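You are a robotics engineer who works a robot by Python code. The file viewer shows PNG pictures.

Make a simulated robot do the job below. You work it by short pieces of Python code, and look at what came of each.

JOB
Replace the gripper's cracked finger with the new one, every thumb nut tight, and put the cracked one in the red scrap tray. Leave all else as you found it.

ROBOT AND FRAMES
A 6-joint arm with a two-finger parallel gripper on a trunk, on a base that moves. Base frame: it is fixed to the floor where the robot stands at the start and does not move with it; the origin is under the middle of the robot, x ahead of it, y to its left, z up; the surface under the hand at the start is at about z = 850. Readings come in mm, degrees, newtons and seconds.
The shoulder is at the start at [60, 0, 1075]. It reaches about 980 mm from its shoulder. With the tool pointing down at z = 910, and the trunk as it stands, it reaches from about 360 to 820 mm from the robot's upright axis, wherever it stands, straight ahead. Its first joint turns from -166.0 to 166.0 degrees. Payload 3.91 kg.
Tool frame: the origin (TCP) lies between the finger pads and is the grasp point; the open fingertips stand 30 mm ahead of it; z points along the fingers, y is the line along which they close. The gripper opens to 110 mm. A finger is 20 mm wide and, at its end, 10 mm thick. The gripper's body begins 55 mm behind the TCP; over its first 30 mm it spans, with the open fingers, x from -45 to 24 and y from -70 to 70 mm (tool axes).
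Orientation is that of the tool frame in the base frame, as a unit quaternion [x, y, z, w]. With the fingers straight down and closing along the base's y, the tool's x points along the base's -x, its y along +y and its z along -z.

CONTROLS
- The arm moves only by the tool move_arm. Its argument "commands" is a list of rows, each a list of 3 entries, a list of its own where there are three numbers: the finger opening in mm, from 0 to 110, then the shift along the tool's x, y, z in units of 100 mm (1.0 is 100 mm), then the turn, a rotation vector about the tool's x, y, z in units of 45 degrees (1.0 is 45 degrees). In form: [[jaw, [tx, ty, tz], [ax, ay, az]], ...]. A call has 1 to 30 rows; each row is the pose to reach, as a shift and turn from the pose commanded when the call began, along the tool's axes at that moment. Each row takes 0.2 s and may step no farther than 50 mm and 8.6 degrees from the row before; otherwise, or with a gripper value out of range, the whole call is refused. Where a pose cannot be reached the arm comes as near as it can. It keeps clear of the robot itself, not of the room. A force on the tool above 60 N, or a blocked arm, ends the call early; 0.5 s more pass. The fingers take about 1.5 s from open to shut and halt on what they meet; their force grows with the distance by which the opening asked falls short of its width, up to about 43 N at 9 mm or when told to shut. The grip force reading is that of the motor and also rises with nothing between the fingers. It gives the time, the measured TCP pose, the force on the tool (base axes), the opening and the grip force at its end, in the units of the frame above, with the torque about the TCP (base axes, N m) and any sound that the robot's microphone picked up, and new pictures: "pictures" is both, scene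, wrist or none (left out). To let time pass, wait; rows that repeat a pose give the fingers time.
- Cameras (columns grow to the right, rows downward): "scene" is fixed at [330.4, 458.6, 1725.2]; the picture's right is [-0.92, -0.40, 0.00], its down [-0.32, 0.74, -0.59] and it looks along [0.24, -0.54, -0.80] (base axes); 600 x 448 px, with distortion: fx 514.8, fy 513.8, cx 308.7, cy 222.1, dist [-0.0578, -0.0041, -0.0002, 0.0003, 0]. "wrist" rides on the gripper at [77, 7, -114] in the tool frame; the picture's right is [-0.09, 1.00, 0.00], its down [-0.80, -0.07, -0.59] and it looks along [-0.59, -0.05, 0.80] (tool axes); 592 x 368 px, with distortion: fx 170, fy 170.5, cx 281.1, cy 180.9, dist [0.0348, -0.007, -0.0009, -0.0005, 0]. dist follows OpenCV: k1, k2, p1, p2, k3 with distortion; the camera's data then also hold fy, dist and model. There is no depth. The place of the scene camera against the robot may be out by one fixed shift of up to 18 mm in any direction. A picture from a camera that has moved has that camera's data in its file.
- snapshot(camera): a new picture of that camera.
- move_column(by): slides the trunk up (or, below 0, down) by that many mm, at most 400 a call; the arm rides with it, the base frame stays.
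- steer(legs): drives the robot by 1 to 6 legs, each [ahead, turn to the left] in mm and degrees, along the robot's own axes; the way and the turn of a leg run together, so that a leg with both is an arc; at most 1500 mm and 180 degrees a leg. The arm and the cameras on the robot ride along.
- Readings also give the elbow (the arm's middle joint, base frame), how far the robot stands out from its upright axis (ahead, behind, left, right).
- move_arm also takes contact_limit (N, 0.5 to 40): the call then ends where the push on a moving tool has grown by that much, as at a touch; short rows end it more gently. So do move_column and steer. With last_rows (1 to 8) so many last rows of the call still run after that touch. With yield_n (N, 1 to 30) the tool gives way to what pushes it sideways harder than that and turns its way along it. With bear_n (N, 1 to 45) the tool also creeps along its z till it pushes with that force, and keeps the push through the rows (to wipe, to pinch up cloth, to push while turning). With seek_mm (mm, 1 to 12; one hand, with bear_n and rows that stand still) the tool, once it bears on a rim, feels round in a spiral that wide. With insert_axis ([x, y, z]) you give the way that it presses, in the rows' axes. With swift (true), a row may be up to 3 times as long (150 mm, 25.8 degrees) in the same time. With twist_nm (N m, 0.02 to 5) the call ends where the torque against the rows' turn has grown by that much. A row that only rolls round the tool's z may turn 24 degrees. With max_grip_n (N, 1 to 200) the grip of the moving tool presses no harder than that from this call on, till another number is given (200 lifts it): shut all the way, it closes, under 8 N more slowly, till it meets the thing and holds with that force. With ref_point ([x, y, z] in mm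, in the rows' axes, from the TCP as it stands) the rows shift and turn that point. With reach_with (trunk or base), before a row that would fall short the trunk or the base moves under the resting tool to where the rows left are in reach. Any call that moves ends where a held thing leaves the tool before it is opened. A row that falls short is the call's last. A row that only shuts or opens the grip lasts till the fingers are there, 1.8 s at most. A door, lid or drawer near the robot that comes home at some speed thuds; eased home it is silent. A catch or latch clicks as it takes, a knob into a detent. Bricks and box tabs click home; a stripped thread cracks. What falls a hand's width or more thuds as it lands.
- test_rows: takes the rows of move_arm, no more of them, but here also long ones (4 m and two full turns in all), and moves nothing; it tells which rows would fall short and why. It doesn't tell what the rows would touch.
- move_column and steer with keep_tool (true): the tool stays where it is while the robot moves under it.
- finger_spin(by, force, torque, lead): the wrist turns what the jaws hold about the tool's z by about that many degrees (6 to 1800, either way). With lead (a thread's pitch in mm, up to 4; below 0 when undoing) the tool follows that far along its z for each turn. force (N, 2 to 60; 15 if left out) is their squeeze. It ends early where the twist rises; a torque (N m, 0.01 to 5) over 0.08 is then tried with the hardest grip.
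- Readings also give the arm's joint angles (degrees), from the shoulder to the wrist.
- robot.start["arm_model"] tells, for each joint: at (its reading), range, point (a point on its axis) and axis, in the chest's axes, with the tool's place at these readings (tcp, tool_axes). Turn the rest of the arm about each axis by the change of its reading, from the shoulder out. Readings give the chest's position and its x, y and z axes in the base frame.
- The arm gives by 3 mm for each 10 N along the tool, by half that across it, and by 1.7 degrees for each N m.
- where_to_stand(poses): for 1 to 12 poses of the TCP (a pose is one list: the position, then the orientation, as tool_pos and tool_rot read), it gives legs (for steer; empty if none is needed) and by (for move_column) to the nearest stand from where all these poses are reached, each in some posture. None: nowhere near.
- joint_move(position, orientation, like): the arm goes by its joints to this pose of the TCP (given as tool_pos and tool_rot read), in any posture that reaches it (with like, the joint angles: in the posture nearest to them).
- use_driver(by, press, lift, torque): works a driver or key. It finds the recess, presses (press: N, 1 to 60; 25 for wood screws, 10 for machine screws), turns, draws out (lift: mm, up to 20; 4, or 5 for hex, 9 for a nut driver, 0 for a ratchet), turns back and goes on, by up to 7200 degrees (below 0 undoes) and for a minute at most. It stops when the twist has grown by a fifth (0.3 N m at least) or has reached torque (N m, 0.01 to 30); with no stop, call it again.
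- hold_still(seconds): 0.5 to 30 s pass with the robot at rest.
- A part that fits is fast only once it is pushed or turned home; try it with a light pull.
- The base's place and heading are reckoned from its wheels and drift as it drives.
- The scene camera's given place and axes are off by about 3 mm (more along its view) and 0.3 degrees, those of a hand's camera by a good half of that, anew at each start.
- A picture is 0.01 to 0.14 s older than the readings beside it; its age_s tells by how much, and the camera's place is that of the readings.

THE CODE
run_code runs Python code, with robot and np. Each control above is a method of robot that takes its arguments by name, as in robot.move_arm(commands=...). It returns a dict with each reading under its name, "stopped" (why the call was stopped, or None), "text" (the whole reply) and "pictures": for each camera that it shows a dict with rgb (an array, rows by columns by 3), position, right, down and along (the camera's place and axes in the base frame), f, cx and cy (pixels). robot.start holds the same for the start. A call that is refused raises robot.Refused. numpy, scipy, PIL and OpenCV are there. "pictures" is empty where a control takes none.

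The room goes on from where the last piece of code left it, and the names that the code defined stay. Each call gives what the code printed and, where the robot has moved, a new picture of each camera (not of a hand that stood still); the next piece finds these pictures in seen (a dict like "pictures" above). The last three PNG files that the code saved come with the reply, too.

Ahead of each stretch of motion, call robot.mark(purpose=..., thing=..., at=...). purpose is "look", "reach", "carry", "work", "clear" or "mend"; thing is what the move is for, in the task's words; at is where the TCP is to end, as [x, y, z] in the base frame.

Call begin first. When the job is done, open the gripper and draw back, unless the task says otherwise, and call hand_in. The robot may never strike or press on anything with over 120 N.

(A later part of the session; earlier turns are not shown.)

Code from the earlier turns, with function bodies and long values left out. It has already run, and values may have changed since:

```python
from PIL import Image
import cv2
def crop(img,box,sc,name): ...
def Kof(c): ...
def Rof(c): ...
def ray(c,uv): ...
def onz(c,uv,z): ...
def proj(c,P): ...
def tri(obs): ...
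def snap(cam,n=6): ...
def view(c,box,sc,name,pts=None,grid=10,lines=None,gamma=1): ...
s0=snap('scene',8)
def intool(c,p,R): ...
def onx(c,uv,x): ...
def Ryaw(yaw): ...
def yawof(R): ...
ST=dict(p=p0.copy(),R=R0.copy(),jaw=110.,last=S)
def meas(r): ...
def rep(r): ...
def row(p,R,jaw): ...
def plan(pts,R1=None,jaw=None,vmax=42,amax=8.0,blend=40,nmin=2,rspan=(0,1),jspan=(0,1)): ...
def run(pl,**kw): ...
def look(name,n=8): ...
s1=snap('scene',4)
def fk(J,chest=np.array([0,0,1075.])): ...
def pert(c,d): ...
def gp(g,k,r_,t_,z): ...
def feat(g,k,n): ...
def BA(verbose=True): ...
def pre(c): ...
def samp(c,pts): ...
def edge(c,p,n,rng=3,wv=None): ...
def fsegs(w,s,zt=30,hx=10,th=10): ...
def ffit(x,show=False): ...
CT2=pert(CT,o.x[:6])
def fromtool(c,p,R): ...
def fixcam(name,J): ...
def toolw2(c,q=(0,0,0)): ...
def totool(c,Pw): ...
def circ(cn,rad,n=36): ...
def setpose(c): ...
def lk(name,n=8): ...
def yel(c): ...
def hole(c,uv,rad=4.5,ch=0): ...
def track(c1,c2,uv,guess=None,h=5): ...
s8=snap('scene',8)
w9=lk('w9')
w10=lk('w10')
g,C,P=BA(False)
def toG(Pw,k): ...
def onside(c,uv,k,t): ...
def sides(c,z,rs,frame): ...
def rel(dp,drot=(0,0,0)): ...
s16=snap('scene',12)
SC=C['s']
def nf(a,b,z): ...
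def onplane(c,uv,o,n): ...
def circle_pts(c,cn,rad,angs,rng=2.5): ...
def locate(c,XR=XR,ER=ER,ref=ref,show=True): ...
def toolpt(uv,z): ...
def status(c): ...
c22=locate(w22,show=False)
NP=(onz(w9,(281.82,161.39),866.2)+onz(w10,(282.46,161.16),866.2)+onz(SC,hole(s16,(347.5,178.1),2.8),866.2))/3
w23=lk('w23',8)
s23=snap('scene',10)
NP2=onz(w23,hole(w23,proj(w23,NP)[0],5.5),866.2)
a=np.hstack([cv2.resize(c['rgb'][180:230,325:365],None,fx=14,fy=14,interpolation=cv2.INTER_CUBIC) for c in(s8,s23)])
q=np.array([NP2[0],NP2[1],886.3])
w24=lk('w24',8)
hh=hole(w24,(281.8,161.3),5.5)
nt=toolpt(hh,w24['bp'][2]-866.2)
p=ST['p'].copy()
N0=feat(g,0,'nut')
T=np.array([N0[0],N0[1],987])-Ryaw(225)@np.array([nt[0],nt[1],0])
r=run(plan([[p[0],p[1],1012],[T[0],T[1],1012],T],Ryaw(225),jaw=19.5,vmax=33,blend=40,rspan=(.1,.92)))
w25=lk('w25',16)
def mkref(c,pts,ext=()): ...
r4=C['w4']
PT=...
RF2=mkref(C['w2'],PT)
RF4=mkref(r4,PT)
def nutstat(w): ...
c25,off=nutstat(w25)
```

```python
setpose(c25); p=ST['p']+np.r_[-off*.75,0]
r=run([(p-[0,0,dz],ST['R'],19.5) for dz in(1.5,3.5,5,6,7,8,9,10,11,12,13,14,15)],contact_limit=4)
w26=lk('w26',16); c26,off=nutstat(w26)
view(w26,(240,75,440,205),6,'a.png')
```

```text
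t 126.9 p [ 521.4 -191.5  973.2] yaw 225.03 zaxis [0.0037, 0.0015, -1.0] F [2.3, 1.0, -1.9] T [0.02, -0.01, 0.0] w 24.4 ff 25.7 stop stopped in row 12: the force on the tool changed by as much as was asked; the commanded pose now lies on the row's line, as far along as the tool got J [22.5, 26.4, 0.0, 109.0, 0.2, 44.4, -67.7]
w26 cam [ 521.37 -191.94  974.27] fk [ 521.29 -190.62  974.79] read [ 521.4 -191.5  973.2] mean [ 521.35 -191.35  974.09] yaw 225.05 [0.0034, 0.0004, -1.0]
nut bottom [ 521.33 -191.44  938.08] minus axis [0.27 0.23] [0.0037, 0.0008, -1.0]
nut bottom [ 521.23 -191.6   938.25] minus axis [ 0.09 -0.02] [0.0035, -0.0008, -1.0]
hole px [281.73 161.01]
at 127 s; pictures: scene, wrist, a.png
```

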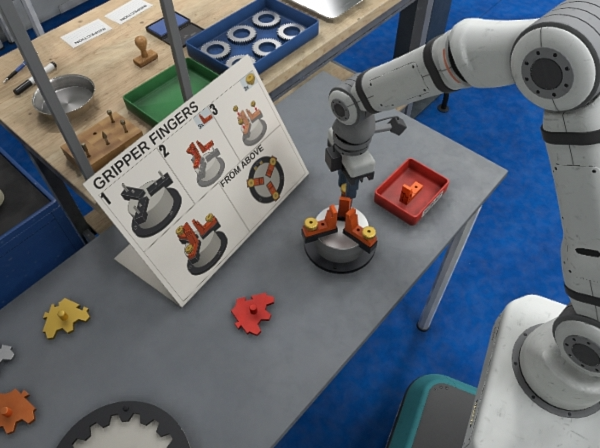

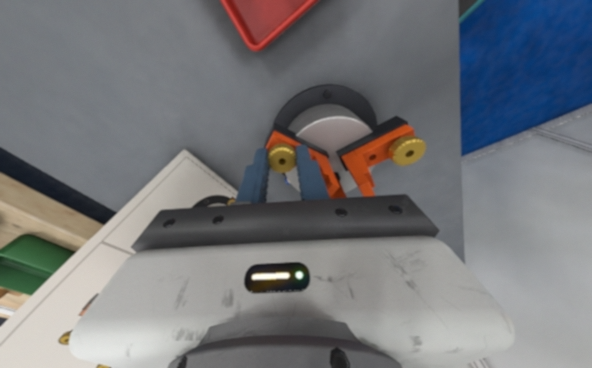

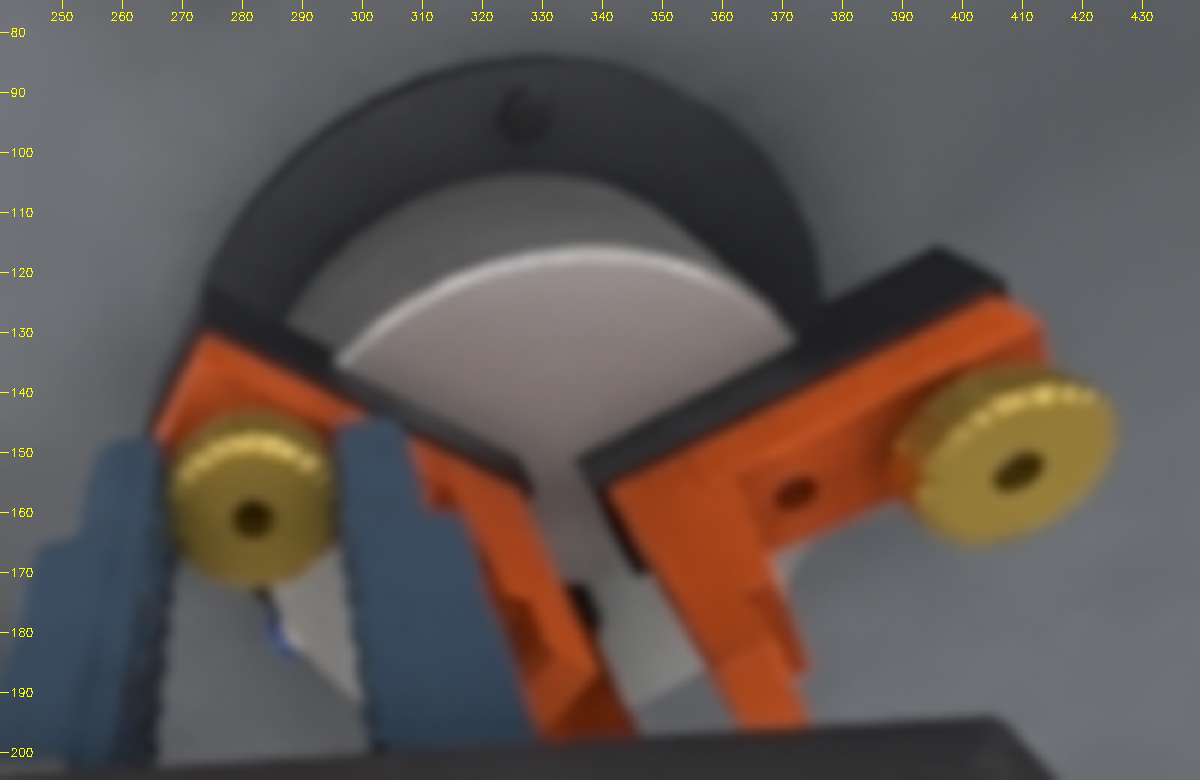

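```python
robot.mark(purpose='work',thing="thumb nut",at=[N0[0],N0[1],970])
r=robot.finger_spin(by=1800,force=15,torque=0.6,lead=1.0); rep(r); print(r['text'])
w27=lk('w27',16); s27=snap('scene',8)
def nutz(w):
    c=locate(w,*RF4,show=False); ax=onz(r4,(282.46,161.86),950.4); uv=hole(w,proj(c,ax)[0],5.5)
    zs=np.arange(945,960,.05); e=np.linalg.norm(proj(c,[[ax[0],ax[1],z] for z in zs])-uv,axis=1); print('nut top z',zs[e.argmin()],e.min(),'in tool',totool(c,ax)); return c
view(w27,(240,75,440,205),6,'a.png')
view(s27,(315,155,385,235),12,'b.png')
```

```text
t 194.8 p [ 521.4 -190.   969.1] yaw 14.48 zaxis [-0.0077, -0.003, -1.0] F [0.6, 0.5, 0.3] T [0.0, -0.04, -0.03] w 39.3 ff 0.0 stop it turns too hard, or the strokes slip, at about 0.42 N m J [22.4, 27.2, 0.0, 108.7, -0.4, 44.5, 143.4]
time_s: 194.8
tool_pos: [521.4, -190.0, 969.1]
tool_rot: [0.992, 0.126, -0.004, 0.001]
contact_force: [0.6, 0.5, 0.3]
mean force: [-0.23, 0.18, 0.27]
torque: [0.0, -0.04, -0.03]
gripper_width: 39.3
finger_force: 0.0
joint angles: [22.4, 27.2, 0.0, 108.7, -0.4, 44.5, 143.4]
elbow: [259.8, -82.9, 1412.9]
trunk travel left (down, up): [-500.0, 110.0]
robot x, y, heading: [-1.3, -0.7, 0.4]
stands out: [625.0, 260.0, 263.0, 263.0]
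chest position: [0.1, 0.3, 1075.6]
chest axes: [[1.0, 0.0, -0.0001], [0.0, 1.0, 0.0], [0.0001, 0.0, 1.0]]
fingers rolled: 1440.0
strokes: 11
stopped: it turns too hard, or the strokes slip, at about 0.42 N m
w27 cam [ 521.81 -192.43  969.12] fk [ 521.55 -191.43  969.32] read [ 521.4 -190.   969.1] mean [ 521.59 -191.29  969.18] yaw 14.49 [-0.0079, -0.0023, -1.0]
at 195 s; pictures: scene, wrist, a.png, b.png
```

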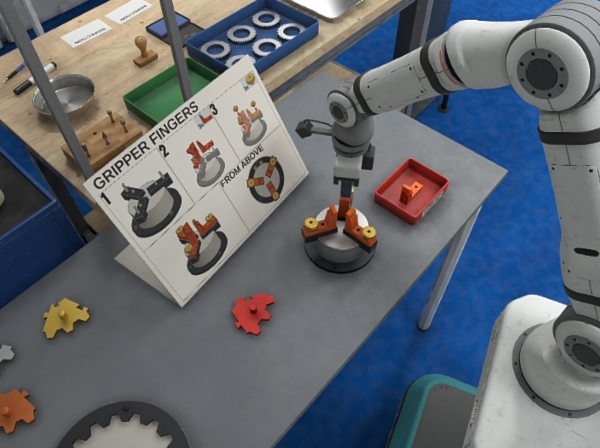

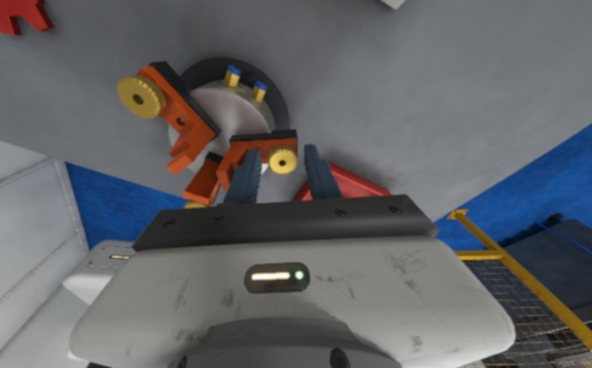

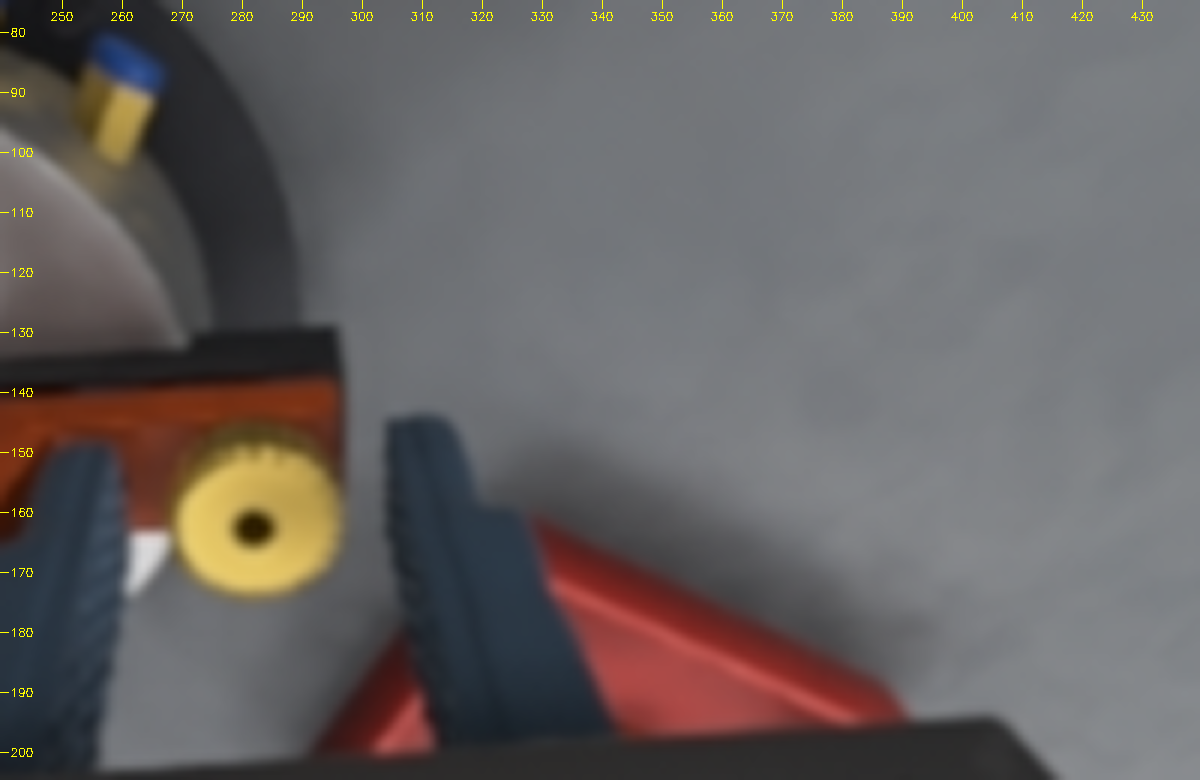

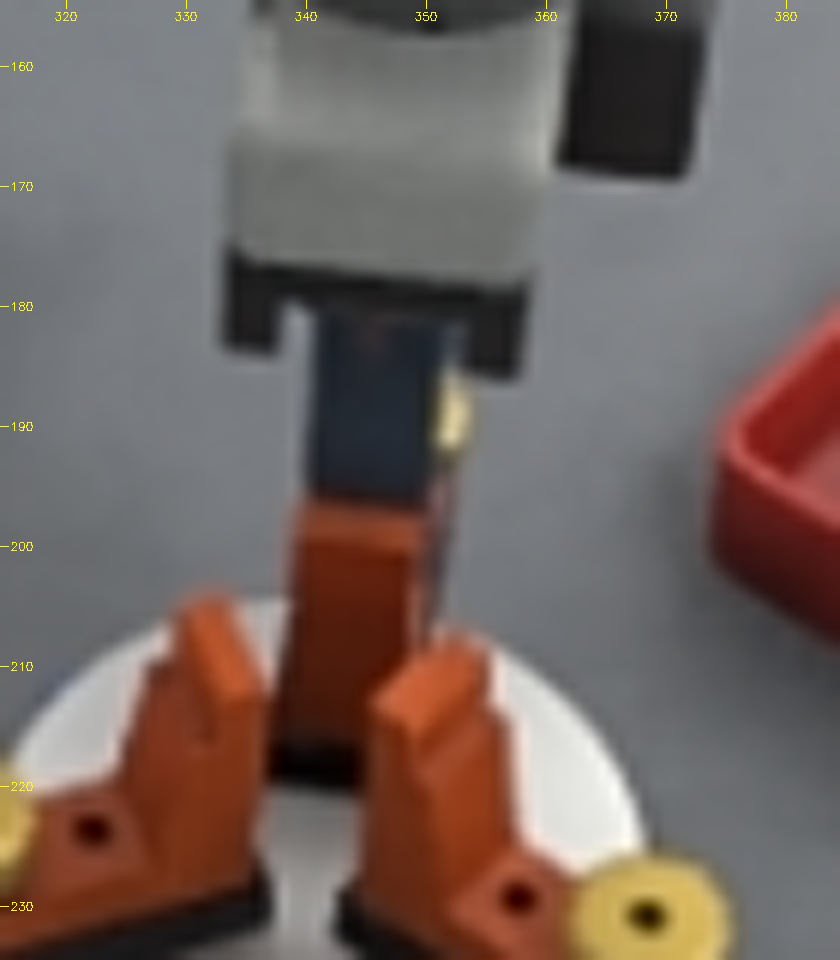

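```python
setpose(w27); ST['jaw']=39; p=ST['p'].copy()
N1=feat(g,1,'nut'); N2=feat(g,2,'nut'); print(N1,onz(w27,hole(w27,proj(w27,N1)[0],8),950.4))
robot.mark(purpose='reach',thing="second thumb nut",at=(N1+[0,0,20]).tolist())
r=run(plan([[p[0],p[1],1016],[N1[0],N1[1],1016],N1+[0,0,35]],Ryaw(55),jaw=36,vmax=28,blend=22,rspan=(.15,.9),jspan=(.2,1)))
w28=lk('w28',10); s28=snap('scene',10)
hh=hole(w28,proj(w28,N1)[0],5.5); N1b=onz(w28,hh,950.4); print(hh,N1b,totool(w28,N1b))
view(w28,(215,100,355,205),7,'a.png',pts=proj(w28,[N1]))
view(s28,(285,155,385,255),9,'b.png')
```

```text
[554.32 -85.27 950.49] [553.99 -84.9  950.4 ]
t 197.1 p [555.2 -84.  985.9] yaw 55.13 zaxis [-0.0026, -0.0036, -1.0] F [0.3, -0.4, 0.2] T [-0.01, 0.01, -0.03] w 36.3 ff 0.0 stop None J [9.7, 25.7, 0.0, 108.0, -0.1, 46.3, 115.3]
w28 cam [552.34 -85.9  986.25] fk [553.92 -84.79 985.96] read [555.2 -84.  985.9] mean [553.82 -84.9  986.04] yaw 55.06 [-0.001, -0.0018, -1.0]
[282.32 153.37] [553.9 -85.7 950.4] [-0.54  0.52 35.64]
at 197 s; pictures: scene, wrist, a.png, b.png
```

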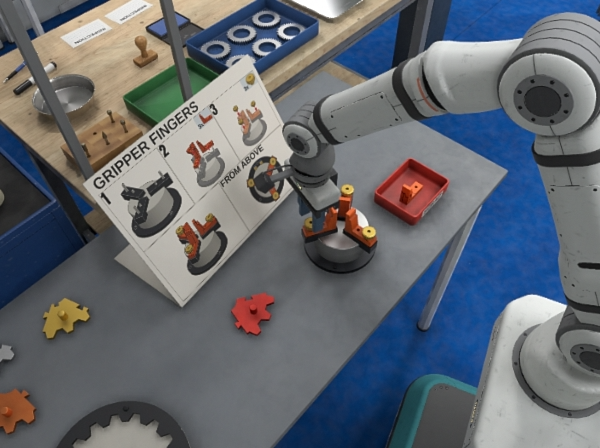

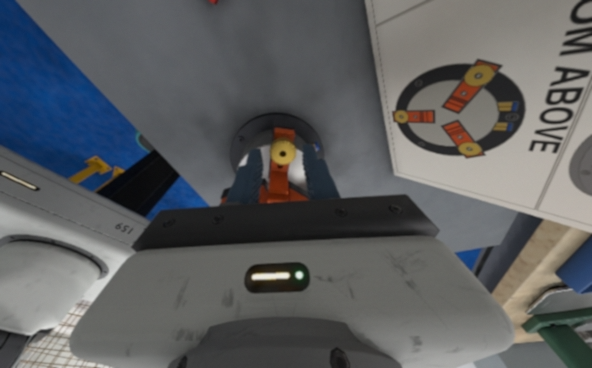

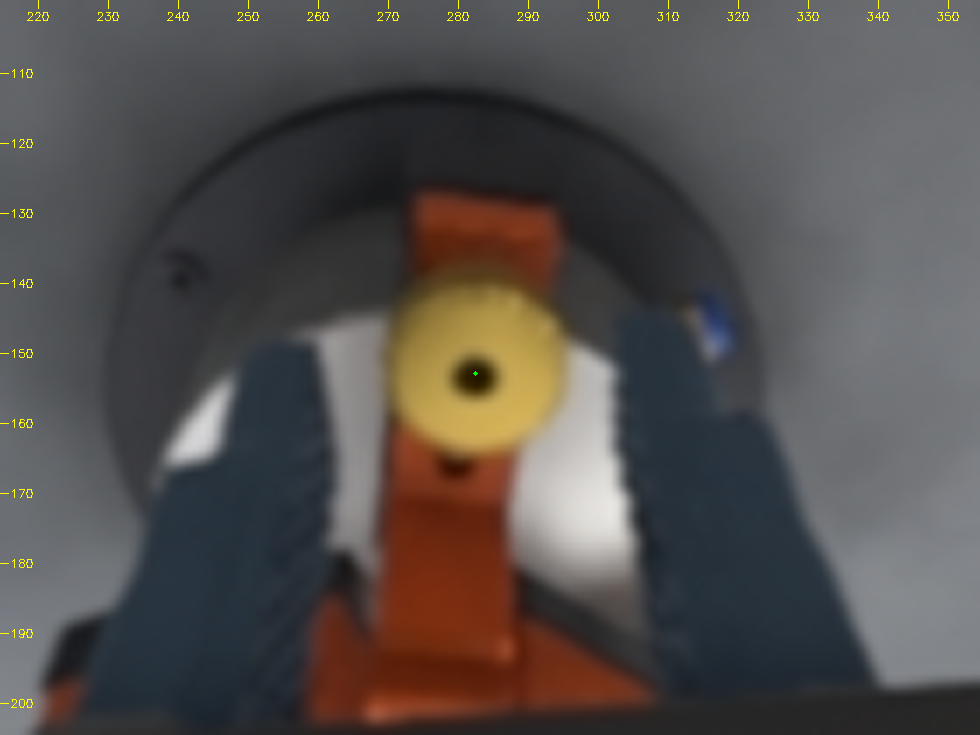

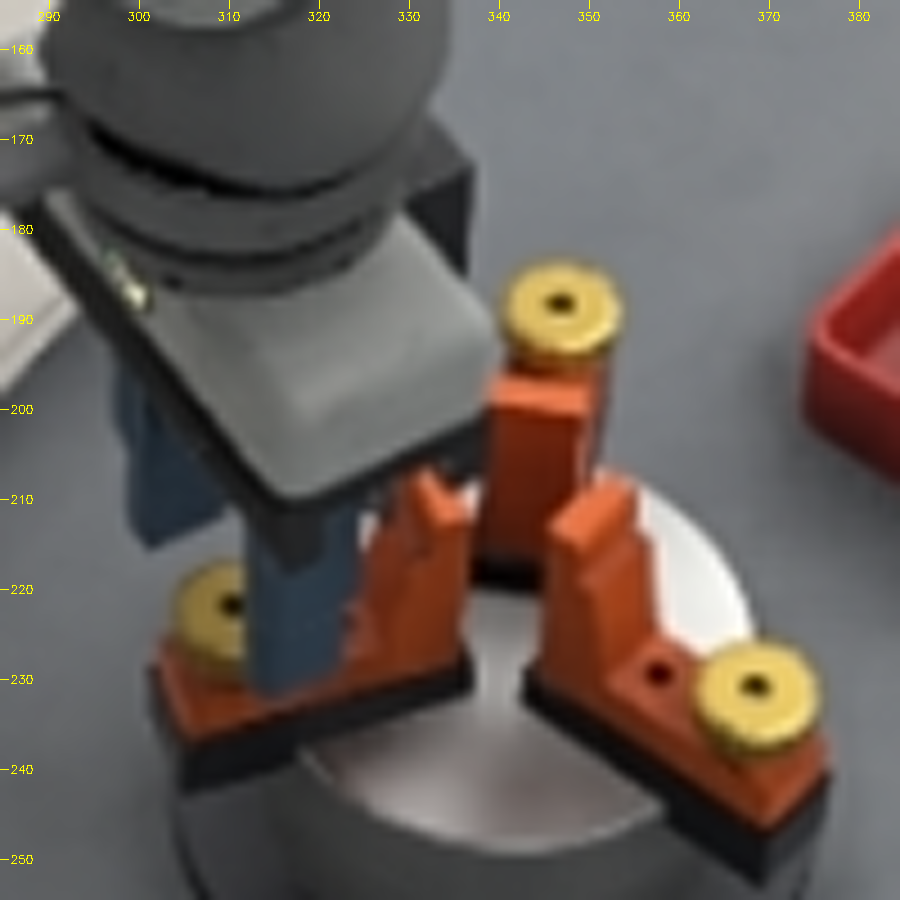

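```python
print('refitted nut px',hole(s0,(346.8,188.3),3),hole(s28,(346.8,188.3),3),track(s0,s28,(346.8,188.3),h=7))
setpose(w28); q=(N1+N1b)/2+[0,0,19.5]
r=run(plan([q],jaw=32,vmax=9)+[(q,ST['R'],10)])
robot.mark(purpose='work',thing="second thumb nut",at=q.tolist())
r=run([rel([0,0,0],[0,0,a])+(10,) for a in np.arange(2,37,2)],twist_nm=0.3)
w29=lk('w29',6)
view(w29,(215,100,355,205),7,'a.png',pts=proj(w29,[N1]))
```

```text
refitted nut px [346.83 188.27] [346.83 188.27] [346.87 188.26]
t 198.6 p [554.1 -83.5 968.7] yaw 55.13 zaxis [-0.0035, -0.0018, -1.0] F [-1.4, 0.4, -0.8] T [0.08, 0.07, -0.05] w 24.1 ff 42.9 stop None J [9.8, 27.3, 0.0, 108.5, -0.1, 44.3, 115.2]
t 203.4 p [554.1 -83.5 968.6] yaw 35.28 zaxis [-0.0038, -0.0012, -1.0] F [-1.2, -0.6, 1.5] T [-0.09, 0.02, -0.13] w 24.1 ff 42.6 stop stopped in row 11: the torque grew by the amount asked; the commanded pose is now the measured one J [9.8, 27.4, 0.0, 108.4, -0.1, 44.4, 134.9]
w29 cam [554.59 -86.07 969.59] fk [554.6  -85.79 969.05] read [554.1 -83.5 968.6] mean [554.43 -85.12 969.08] yaw 35.30 [-0.0029, -0.0005, -1.0]
at 203 s; pictures: scene, wrist, a.png
```

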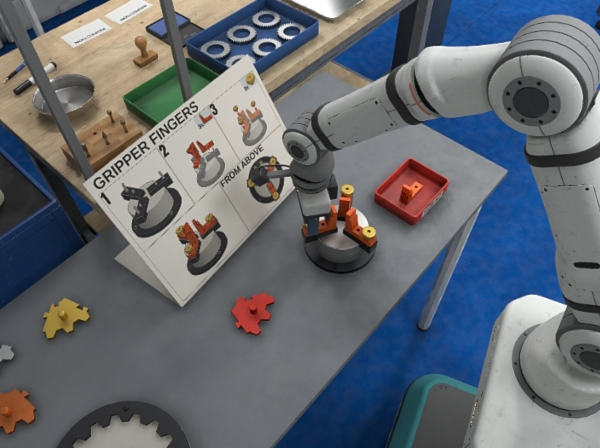

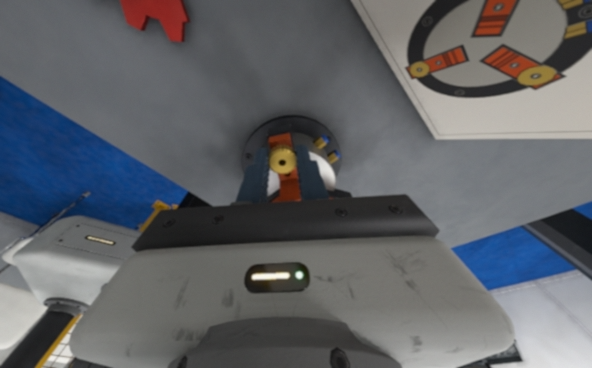

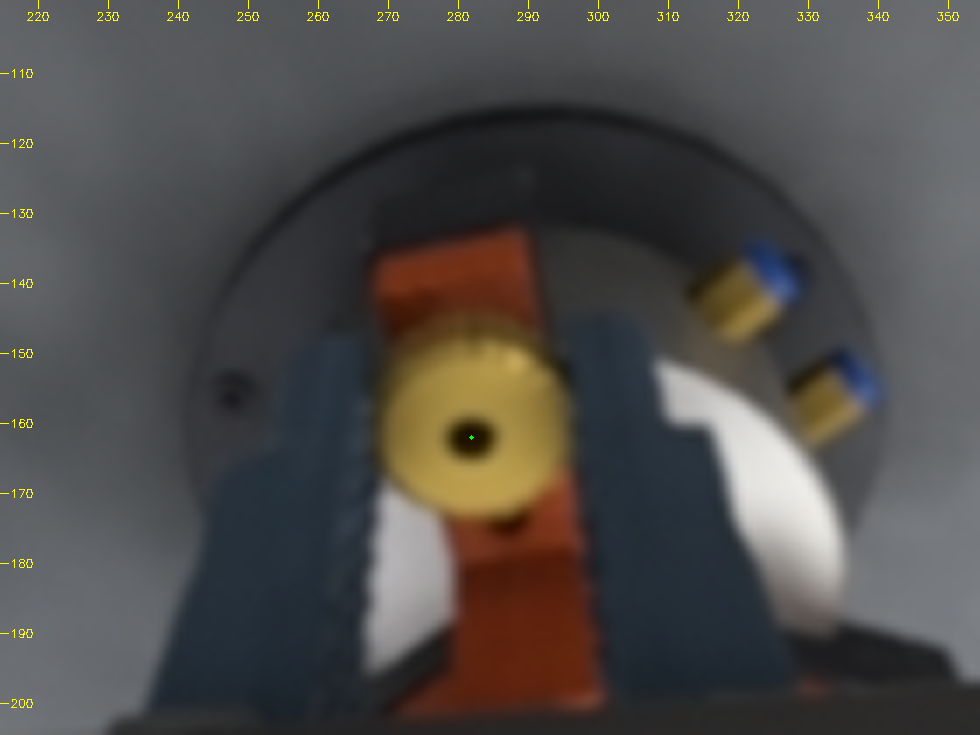

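```python
setpose(w29)
r=run([rel([0,0,0],[0,0,a])+(10,) for a in np.arange(2,15,2)],twist_nm=0.5); print(r['text'])
```

```text
t 206.6 p [554.1 -83.5 968.6] yaw 23.32 zaxis [0.0, 0.0, -1.0] F [-1.9, 0.6, 1.0] T [-0.09, -0.02, 0.01] w 24.5 ff 43.1 stop stopped in row 7: the torque grew by the amount asked; the commanded pose is now the measured one J [9.8, 27.3, 0.0, 108.6, 0.1, 44.1, 146.7]
time_s: 206.6
tool_pos: [554.1, -83.5, 968.6]
tool_rot: [0.979, 0.202, 0.0, 0.0]
contact_force: [-1.9, 0.6, 1.0]
torque: [-0.09, -0.02, 0.01]
gripper_width: 24.5
finger_force: 43.1
joint angles: [9.8, 27.3, 0.0, 108.6, 0.1, 44.1, 146.7]
elbow: [272.0, -37.5, 1415.2]
joints allow a turn about the tool's z of: [20.0, -320.0]
trunk travel left (down, up): [-500.0, 110.0]
robot x, y, heading: [-1.3, -0.7, 0.4]
stands out: [654.0, 260.0, 263.0, 263.0]
chest position: [0.1, 0.3, 1075.6]
chest axes: [[1.0, 0.0, -0.0001], [0.0, 1.0, 0.0], [0.0001, 0.0, 1.0]]
stopped in row 7: the torque grew by the amount asked; the commanded pose is now the measured one
at 207 s; pictures: scene, wrist
```

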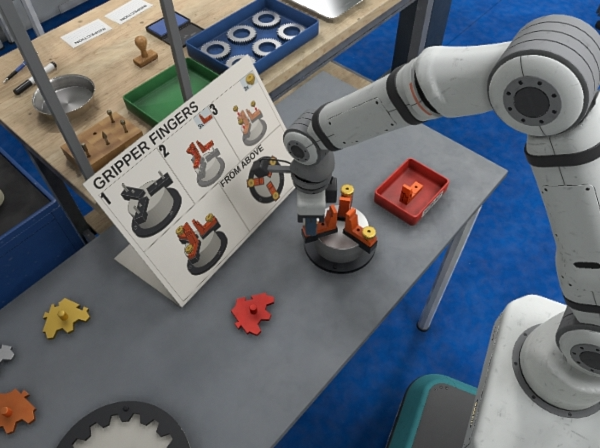

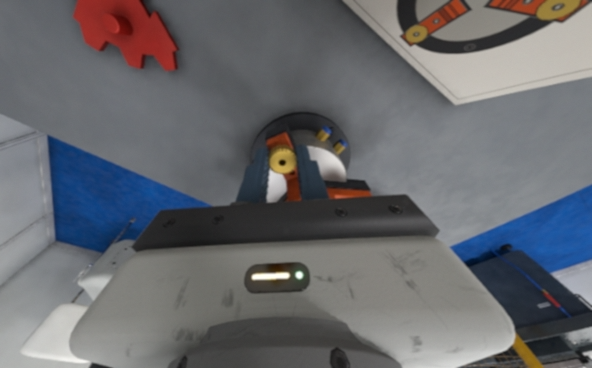

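```python
w30=lk('w30',4); setpose(w30); p=ST['p'].copy()
robot.mark(purpose='clear',thing="second thumb nut",at=[p[0],p[1],1016])
r=run([(p,ST['R'],35)])
robot.mark(purpose='reach',thing="third thumb nut",at=(N2+[0,0,20]).tolist())
r=run(plan([[p[0],p[1],1018],[N2[0],N2[1],1018],N2+[0,0,35]],Ryaw(62),jaw=35,vmax=26,blend=22,rspan=(.15,.9)))
w31=lk('w31',10)
hh=hole(w31,proj(w31,N2)[0],5.5); N2b=onz(w31,hh,950.4); print(hh,N2,N2b,totool(w31,N2b))
view(w31,(215,100,355,205),7,'a.png',pts=proj(w31,[N2]))
```

```text
w30 cam [556.04 -85.58 969.78] fk [554.39 -85.25 968.93] read [554.1 -83.5 968.6] mean [554.84 -84.78 969.1 ] yaw 23.38 [0.0001, 0.0008, -1.0]
t 207.1 p [554.2 -83.5 968.3] yaw 23.32 zaxis [0.0, 0.0, -1.0] F [-0.4, 0.4, -0.3] T [0.03, 0.0, -0.03] w 35.0 ff 0.0 stop None J [9.8, 27.3, 0.0, 108.6, 0.1, 44.1, 146.7]
t 209.3 p [ 445.4 -111.2  984.7] yaw 62.16 zaxis [0.0004, -0.0045, -1.0] F [0.9, 0.8, -0.1] T [0.02, -0.01, -0.01] w 35.0 ff 0.0 stop None J [16.0, 14.6, 0.0, 126.1, -0.3, 39.4, 102.0]
w31 cam [ 445.79 -112.2   985.84] fk [ 444.93 -111.17  985.38] read [ 445.4 -111.2  984.7] mean [ 445.37 -111.52  985.31] yaw 62.18 [-0.0015, -0.0027, -1.0]
[281.92 151.37] [ 445.58 -109.62  950.49] [ 446.54 -110.03  950.4 ] [ 1.98  0.34 34.9 ]
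at 209 s; pictures: scene, wrist, a.png
```

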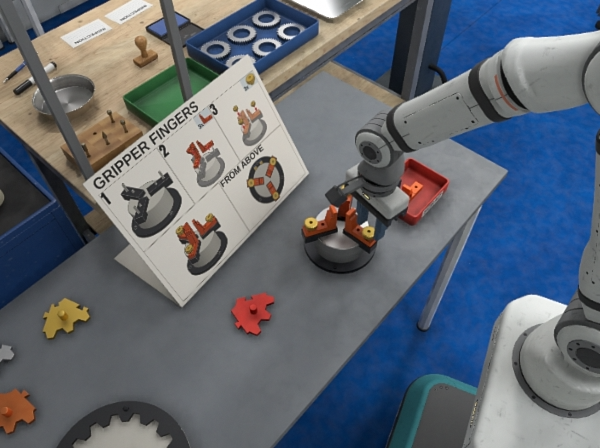

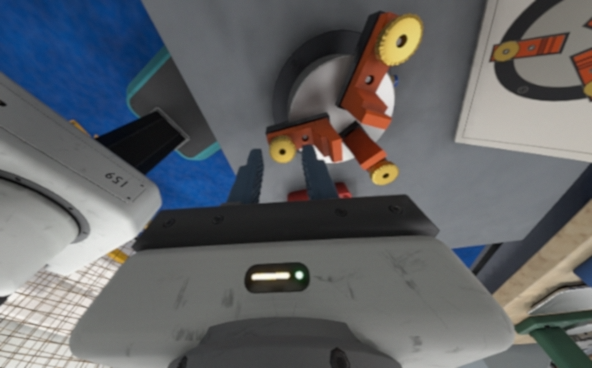

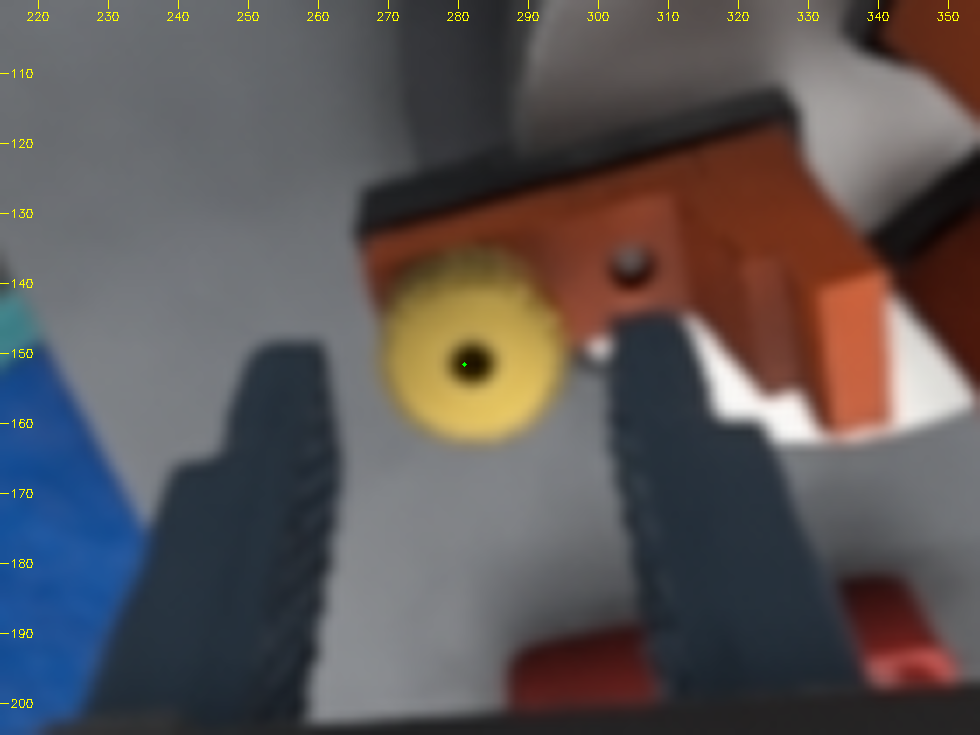

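```python
setpose(w31); q=ST['p']+.8*(N2b-ST['p']); q[2]=970.3
r=run(plan([q],jaw=32,vmax=9)+[(q,ST['R'],10)])
robot.mark(purpose='work',thing="third thumb nut",at=q.tolist())
r=run([rel([0,0,0],[0,0,a])+(10,) for a in np.arange(2,51,2)],twist_nm=0.37); print(r['text'])
w32=lk('w32',6)
view(w32,(215,100,355,205),7,'a.png',pts=proj(w32,[N2]))
```

```text
t 210.8 p [ 445.  -109.4  971.3] yaw 62.01 zaxis [-0.0034, -0.0021, -1.0] F [0.6, -0.2, 0.1] T [0.0, -0.03, -0.04] w 24.3 ff 42.6 stop None J [15.7, 16.4, 0.0, 126.6, -0.3, 37.1, 102.4]
t 217.1 p [ 445.3 -109.3  971.3] yaw 33.35 zaxis [-0.0013, -0.0025, -1.0] F [0.2, 0.2, 0.3] T [-0.05, -0.04, -0.03] w 24.2 ff 42.7 stop stopped in row 16: the torque grew by the amount asked; the commanded pose is now the measured one J [15.7, 16.4, 0.0, 126.7, -0.3, 36.9, 131.3]
time_s: 217.1
tool_pos: [445.3, -109.3, 971.3]
tool_rot: [0.958, 0.287, -0.001, 0.001]
contact_force: [0.2, 0.2, 0.3]
torque: [-0.05, -0.04, -0.03]
gripper_width: 24.2
finger_force: 42.7
joint angles: [15.7, 16.4, 0.0, 126.7, -0.3, 36.9, 131.3]
elbow: [203.6, -40.2, 1448.0]
joints allow a turn about the tool's z of: [40.0, -300.0]
trunk travel left (down, up): [-500.0, 110.0]
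robot x, y, heading: [-1.3, -0.7, 0.4]
stands out: [542.0, 260.0, 263.0, 263.0]
chest position: [0.1, 0.3, 1075.6]
chest axes: [[1.0, 0.0, 0.0], [0.0, 1.0, 0.0], [0.0, 0.0, 1.0]]
stopped in row 16: the torque grew by the amount asked; the commanded pose is now the measured one
w32 cam [ 447.81 -108.46  970.07] fk [ 446.41 -109.38  970.07] read [ 445.3 -109.3  971.3] mean [ 446.51 -109.04  970.48] yaw 33.30 [-0.0003, -0.0023, -1.0]
at 217 s; pictures: scene, wrist, a.png
```

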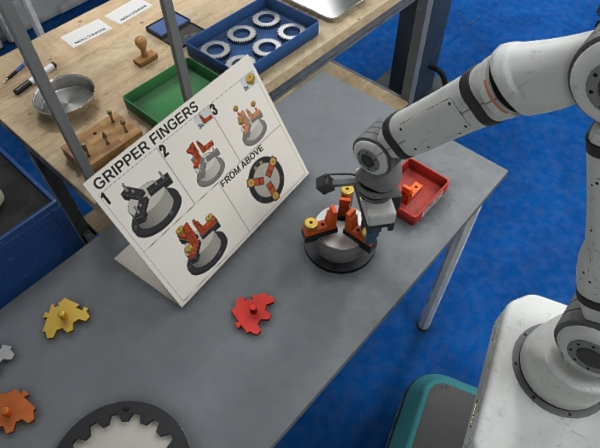

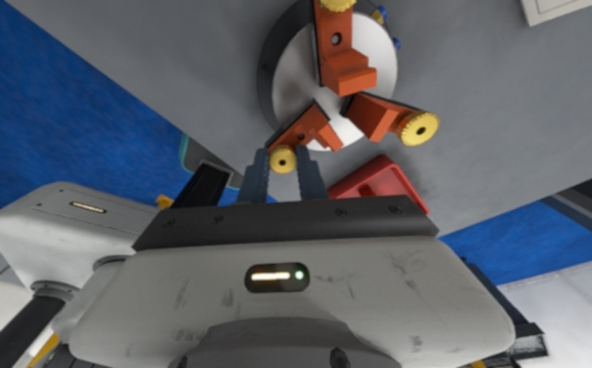

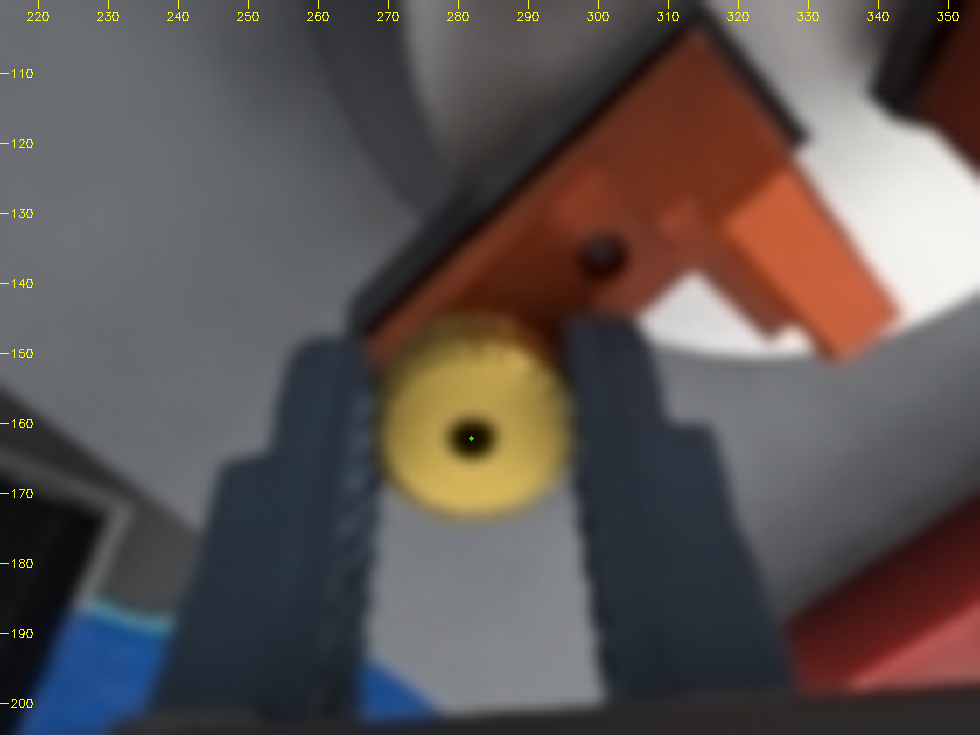

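```python
s32=snap('scene',16)
for n,uv in (('refit',(346.8,188.3)),('second',(310.5,221.8))):
    print(n,(track(s0,s32,uv,h=4.5)-uv).round(3).tolist(),(track(s0,s32,uv,h=7.5)-uv).round(3).tolist(),(hole(s32,uv,3)-hole(s0,uv,3)).round(3).tolist())
print((track(s0,s28,(346.8,188.3),h=4.5)-(346.8,188.3)).round(3).tolist(),(track(s0,s1,(346.8,188.3),h=4.5)-(346.8,188.3)).round(3).tolist())
view(w32,(335,75,455,165),9,'a.png',gamma=.8)
a=np.hstack([cv2.resize(c['rgb'][175:205,332:362],None,fx=16,fy=16,interpolation=cv2.INTER_CUBIC) for c in(s0,s32)]); Image.fromarray(a).save('b.png')
```

```text
refit [0.102, 0.595] [-0.023, 0.322] [-0.192, -3.077]
second [0.045, 0.086] [-0.075, -0.061] [0.028, 0.109]
[0.008, 0.008] [-0.012, -0.003]
at 217 s; pictures: a.png, b.png
```

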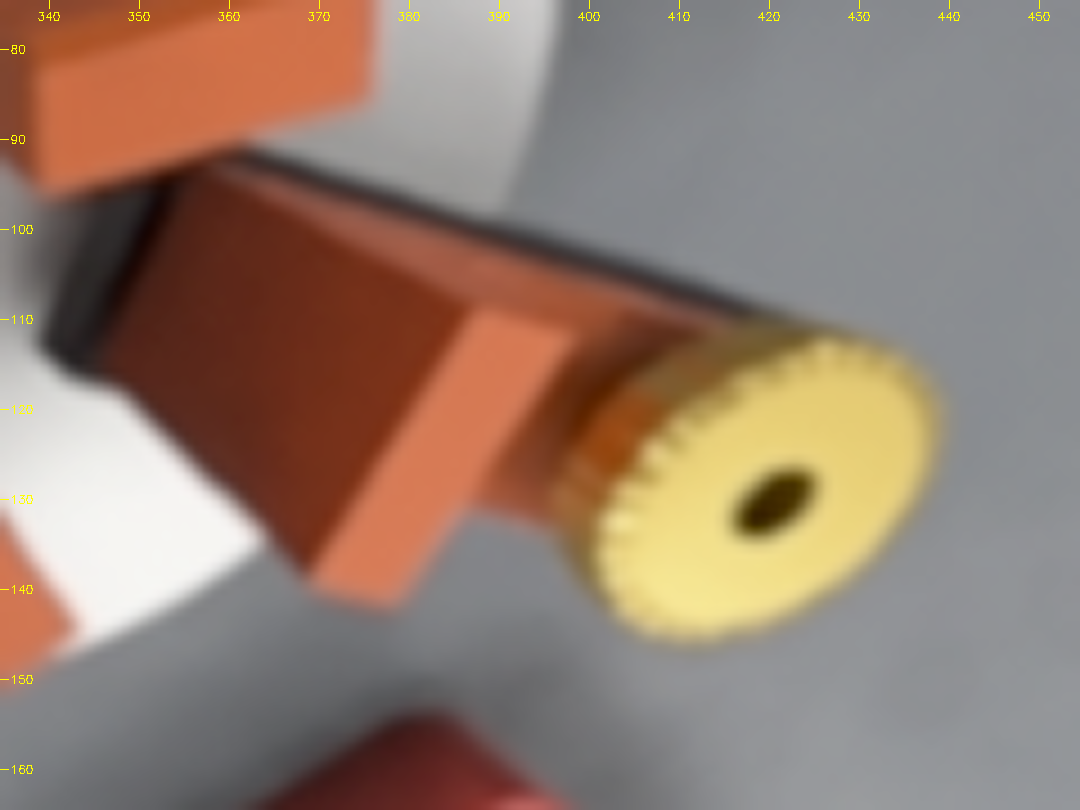

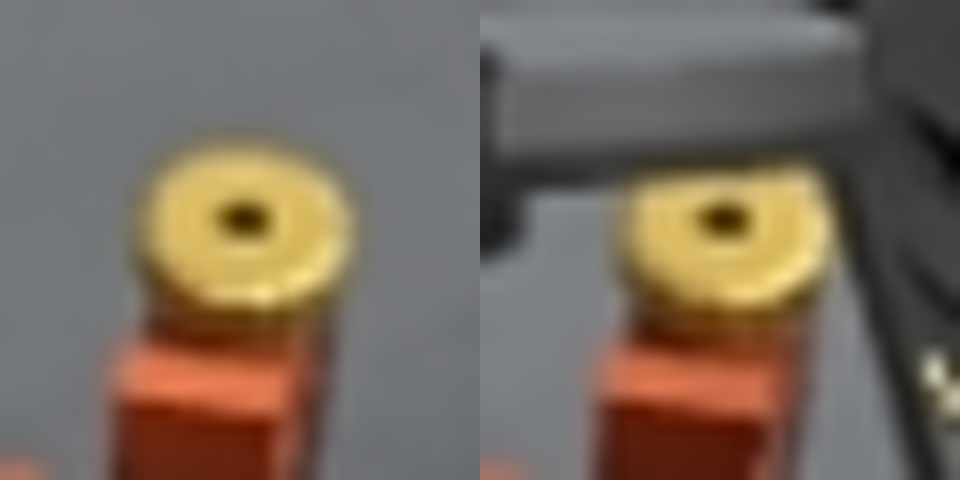

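```python
setpose(w32); p=ST['p'].copy()
robot.mark(purpose='clear',thing="third thumb nut",at=[400,-150,1120])
r=run([(p,ST['R'],35)])
pl=plan([[p[0],p[1],1060],[400,-150,1120]],vmax=35,blend=35)
pl=[(a,b,35 if a[2]<1040 else 80) for a,b,c in pl]
r=run(pl)
sf=snap('scene',16)
for n,uv in (('refit',(346.8,188.3)),('second',(310.5,221.8)),('third',(368.6,230.9))):
    print(n,(track(s0,sf,uv,h=4.5)-uv).round(3).tolist(),(track(s0,sf,uv,h=7.5)-uv).round(3).tolist())
for n,uv in dict(card=(182,305),card2=(247,56),tray=(375,192),red=(252,313),yel=(66,317),org=(12,410)).items(): print(n,(track(s0,sf,uv,h=8)-uv).round(2).tolist())
view(sf,(285,145,460,285),6,'a.png')
Image.fromarray(np.clip(np.abs(sf['rgb'].astype(int)-s0['rgb'])*3,0,255).astype(np.uint8)).resize((900,672)).save('b.png')
```

```text
t 217.9 p [ 445.4 -109.3  971. ] yaw 33.35 zaxis [-0.0013, -0.0025, -1.0] F [0.5, 0.1, 0.7] T [0.01, -0.02, 0.03] w 35.1 ff 0.1 stop None J [15.7, 16.4, 0.0, 126.7, -0.3, 36.9, 131.3]
t 219.8 p [ 399.8 -150.7 1118.6] yaw 33.25 zaxis [0.005, -0.0027, -1.0] F [0.4, -0.2, 0.7] T [-0.01, 0.02, -0.02] w 79.9 ff 0.1 stop None J [23.8, -1.1, 0.0, 120.7, -0.1, 60.0, 122.9]
refit [0.004, 0.017] [0.067, -0.041]
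second [0.035, 0.078] [-0.053, -0.042]
third [-0.012, -0.013] [0.02, 0.011]
card [-0.01, -0.01]
card2 [-0.01, -0.0]
tray [-0.04, -0.01]
red [0.02, -0.01]
yel [0.02, 0.03]
org [0.0, 0.01]
at 220 s; pictures: scene, wrist, a.png, b.png
```

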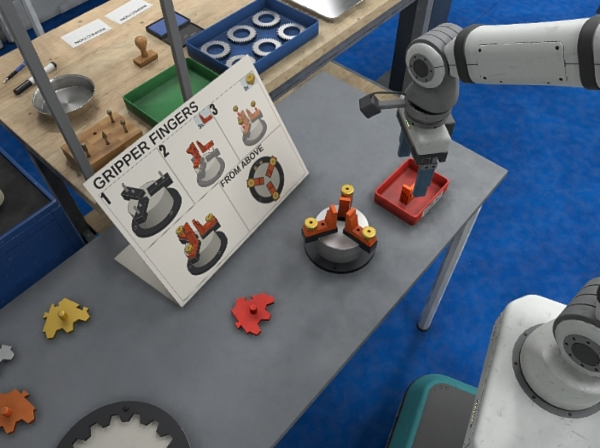

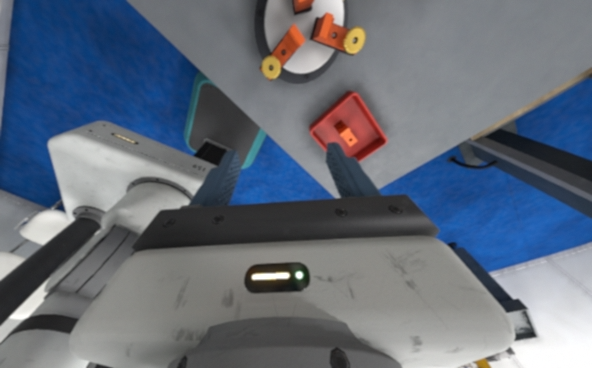

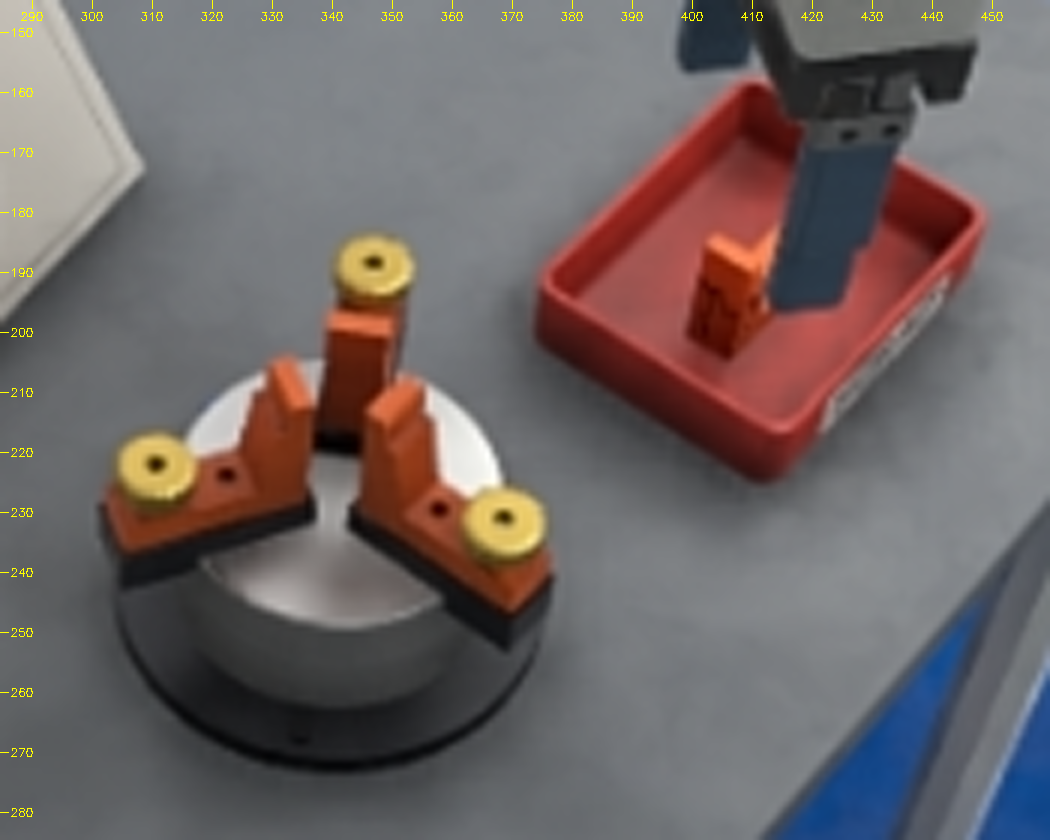

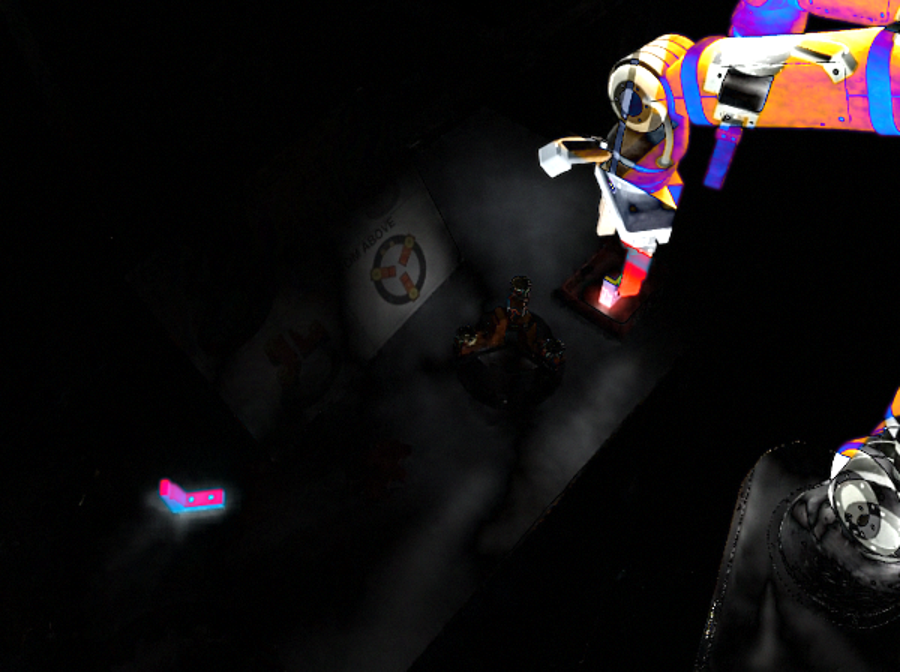

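Request:
hand_in()

```text
Handed in.
```

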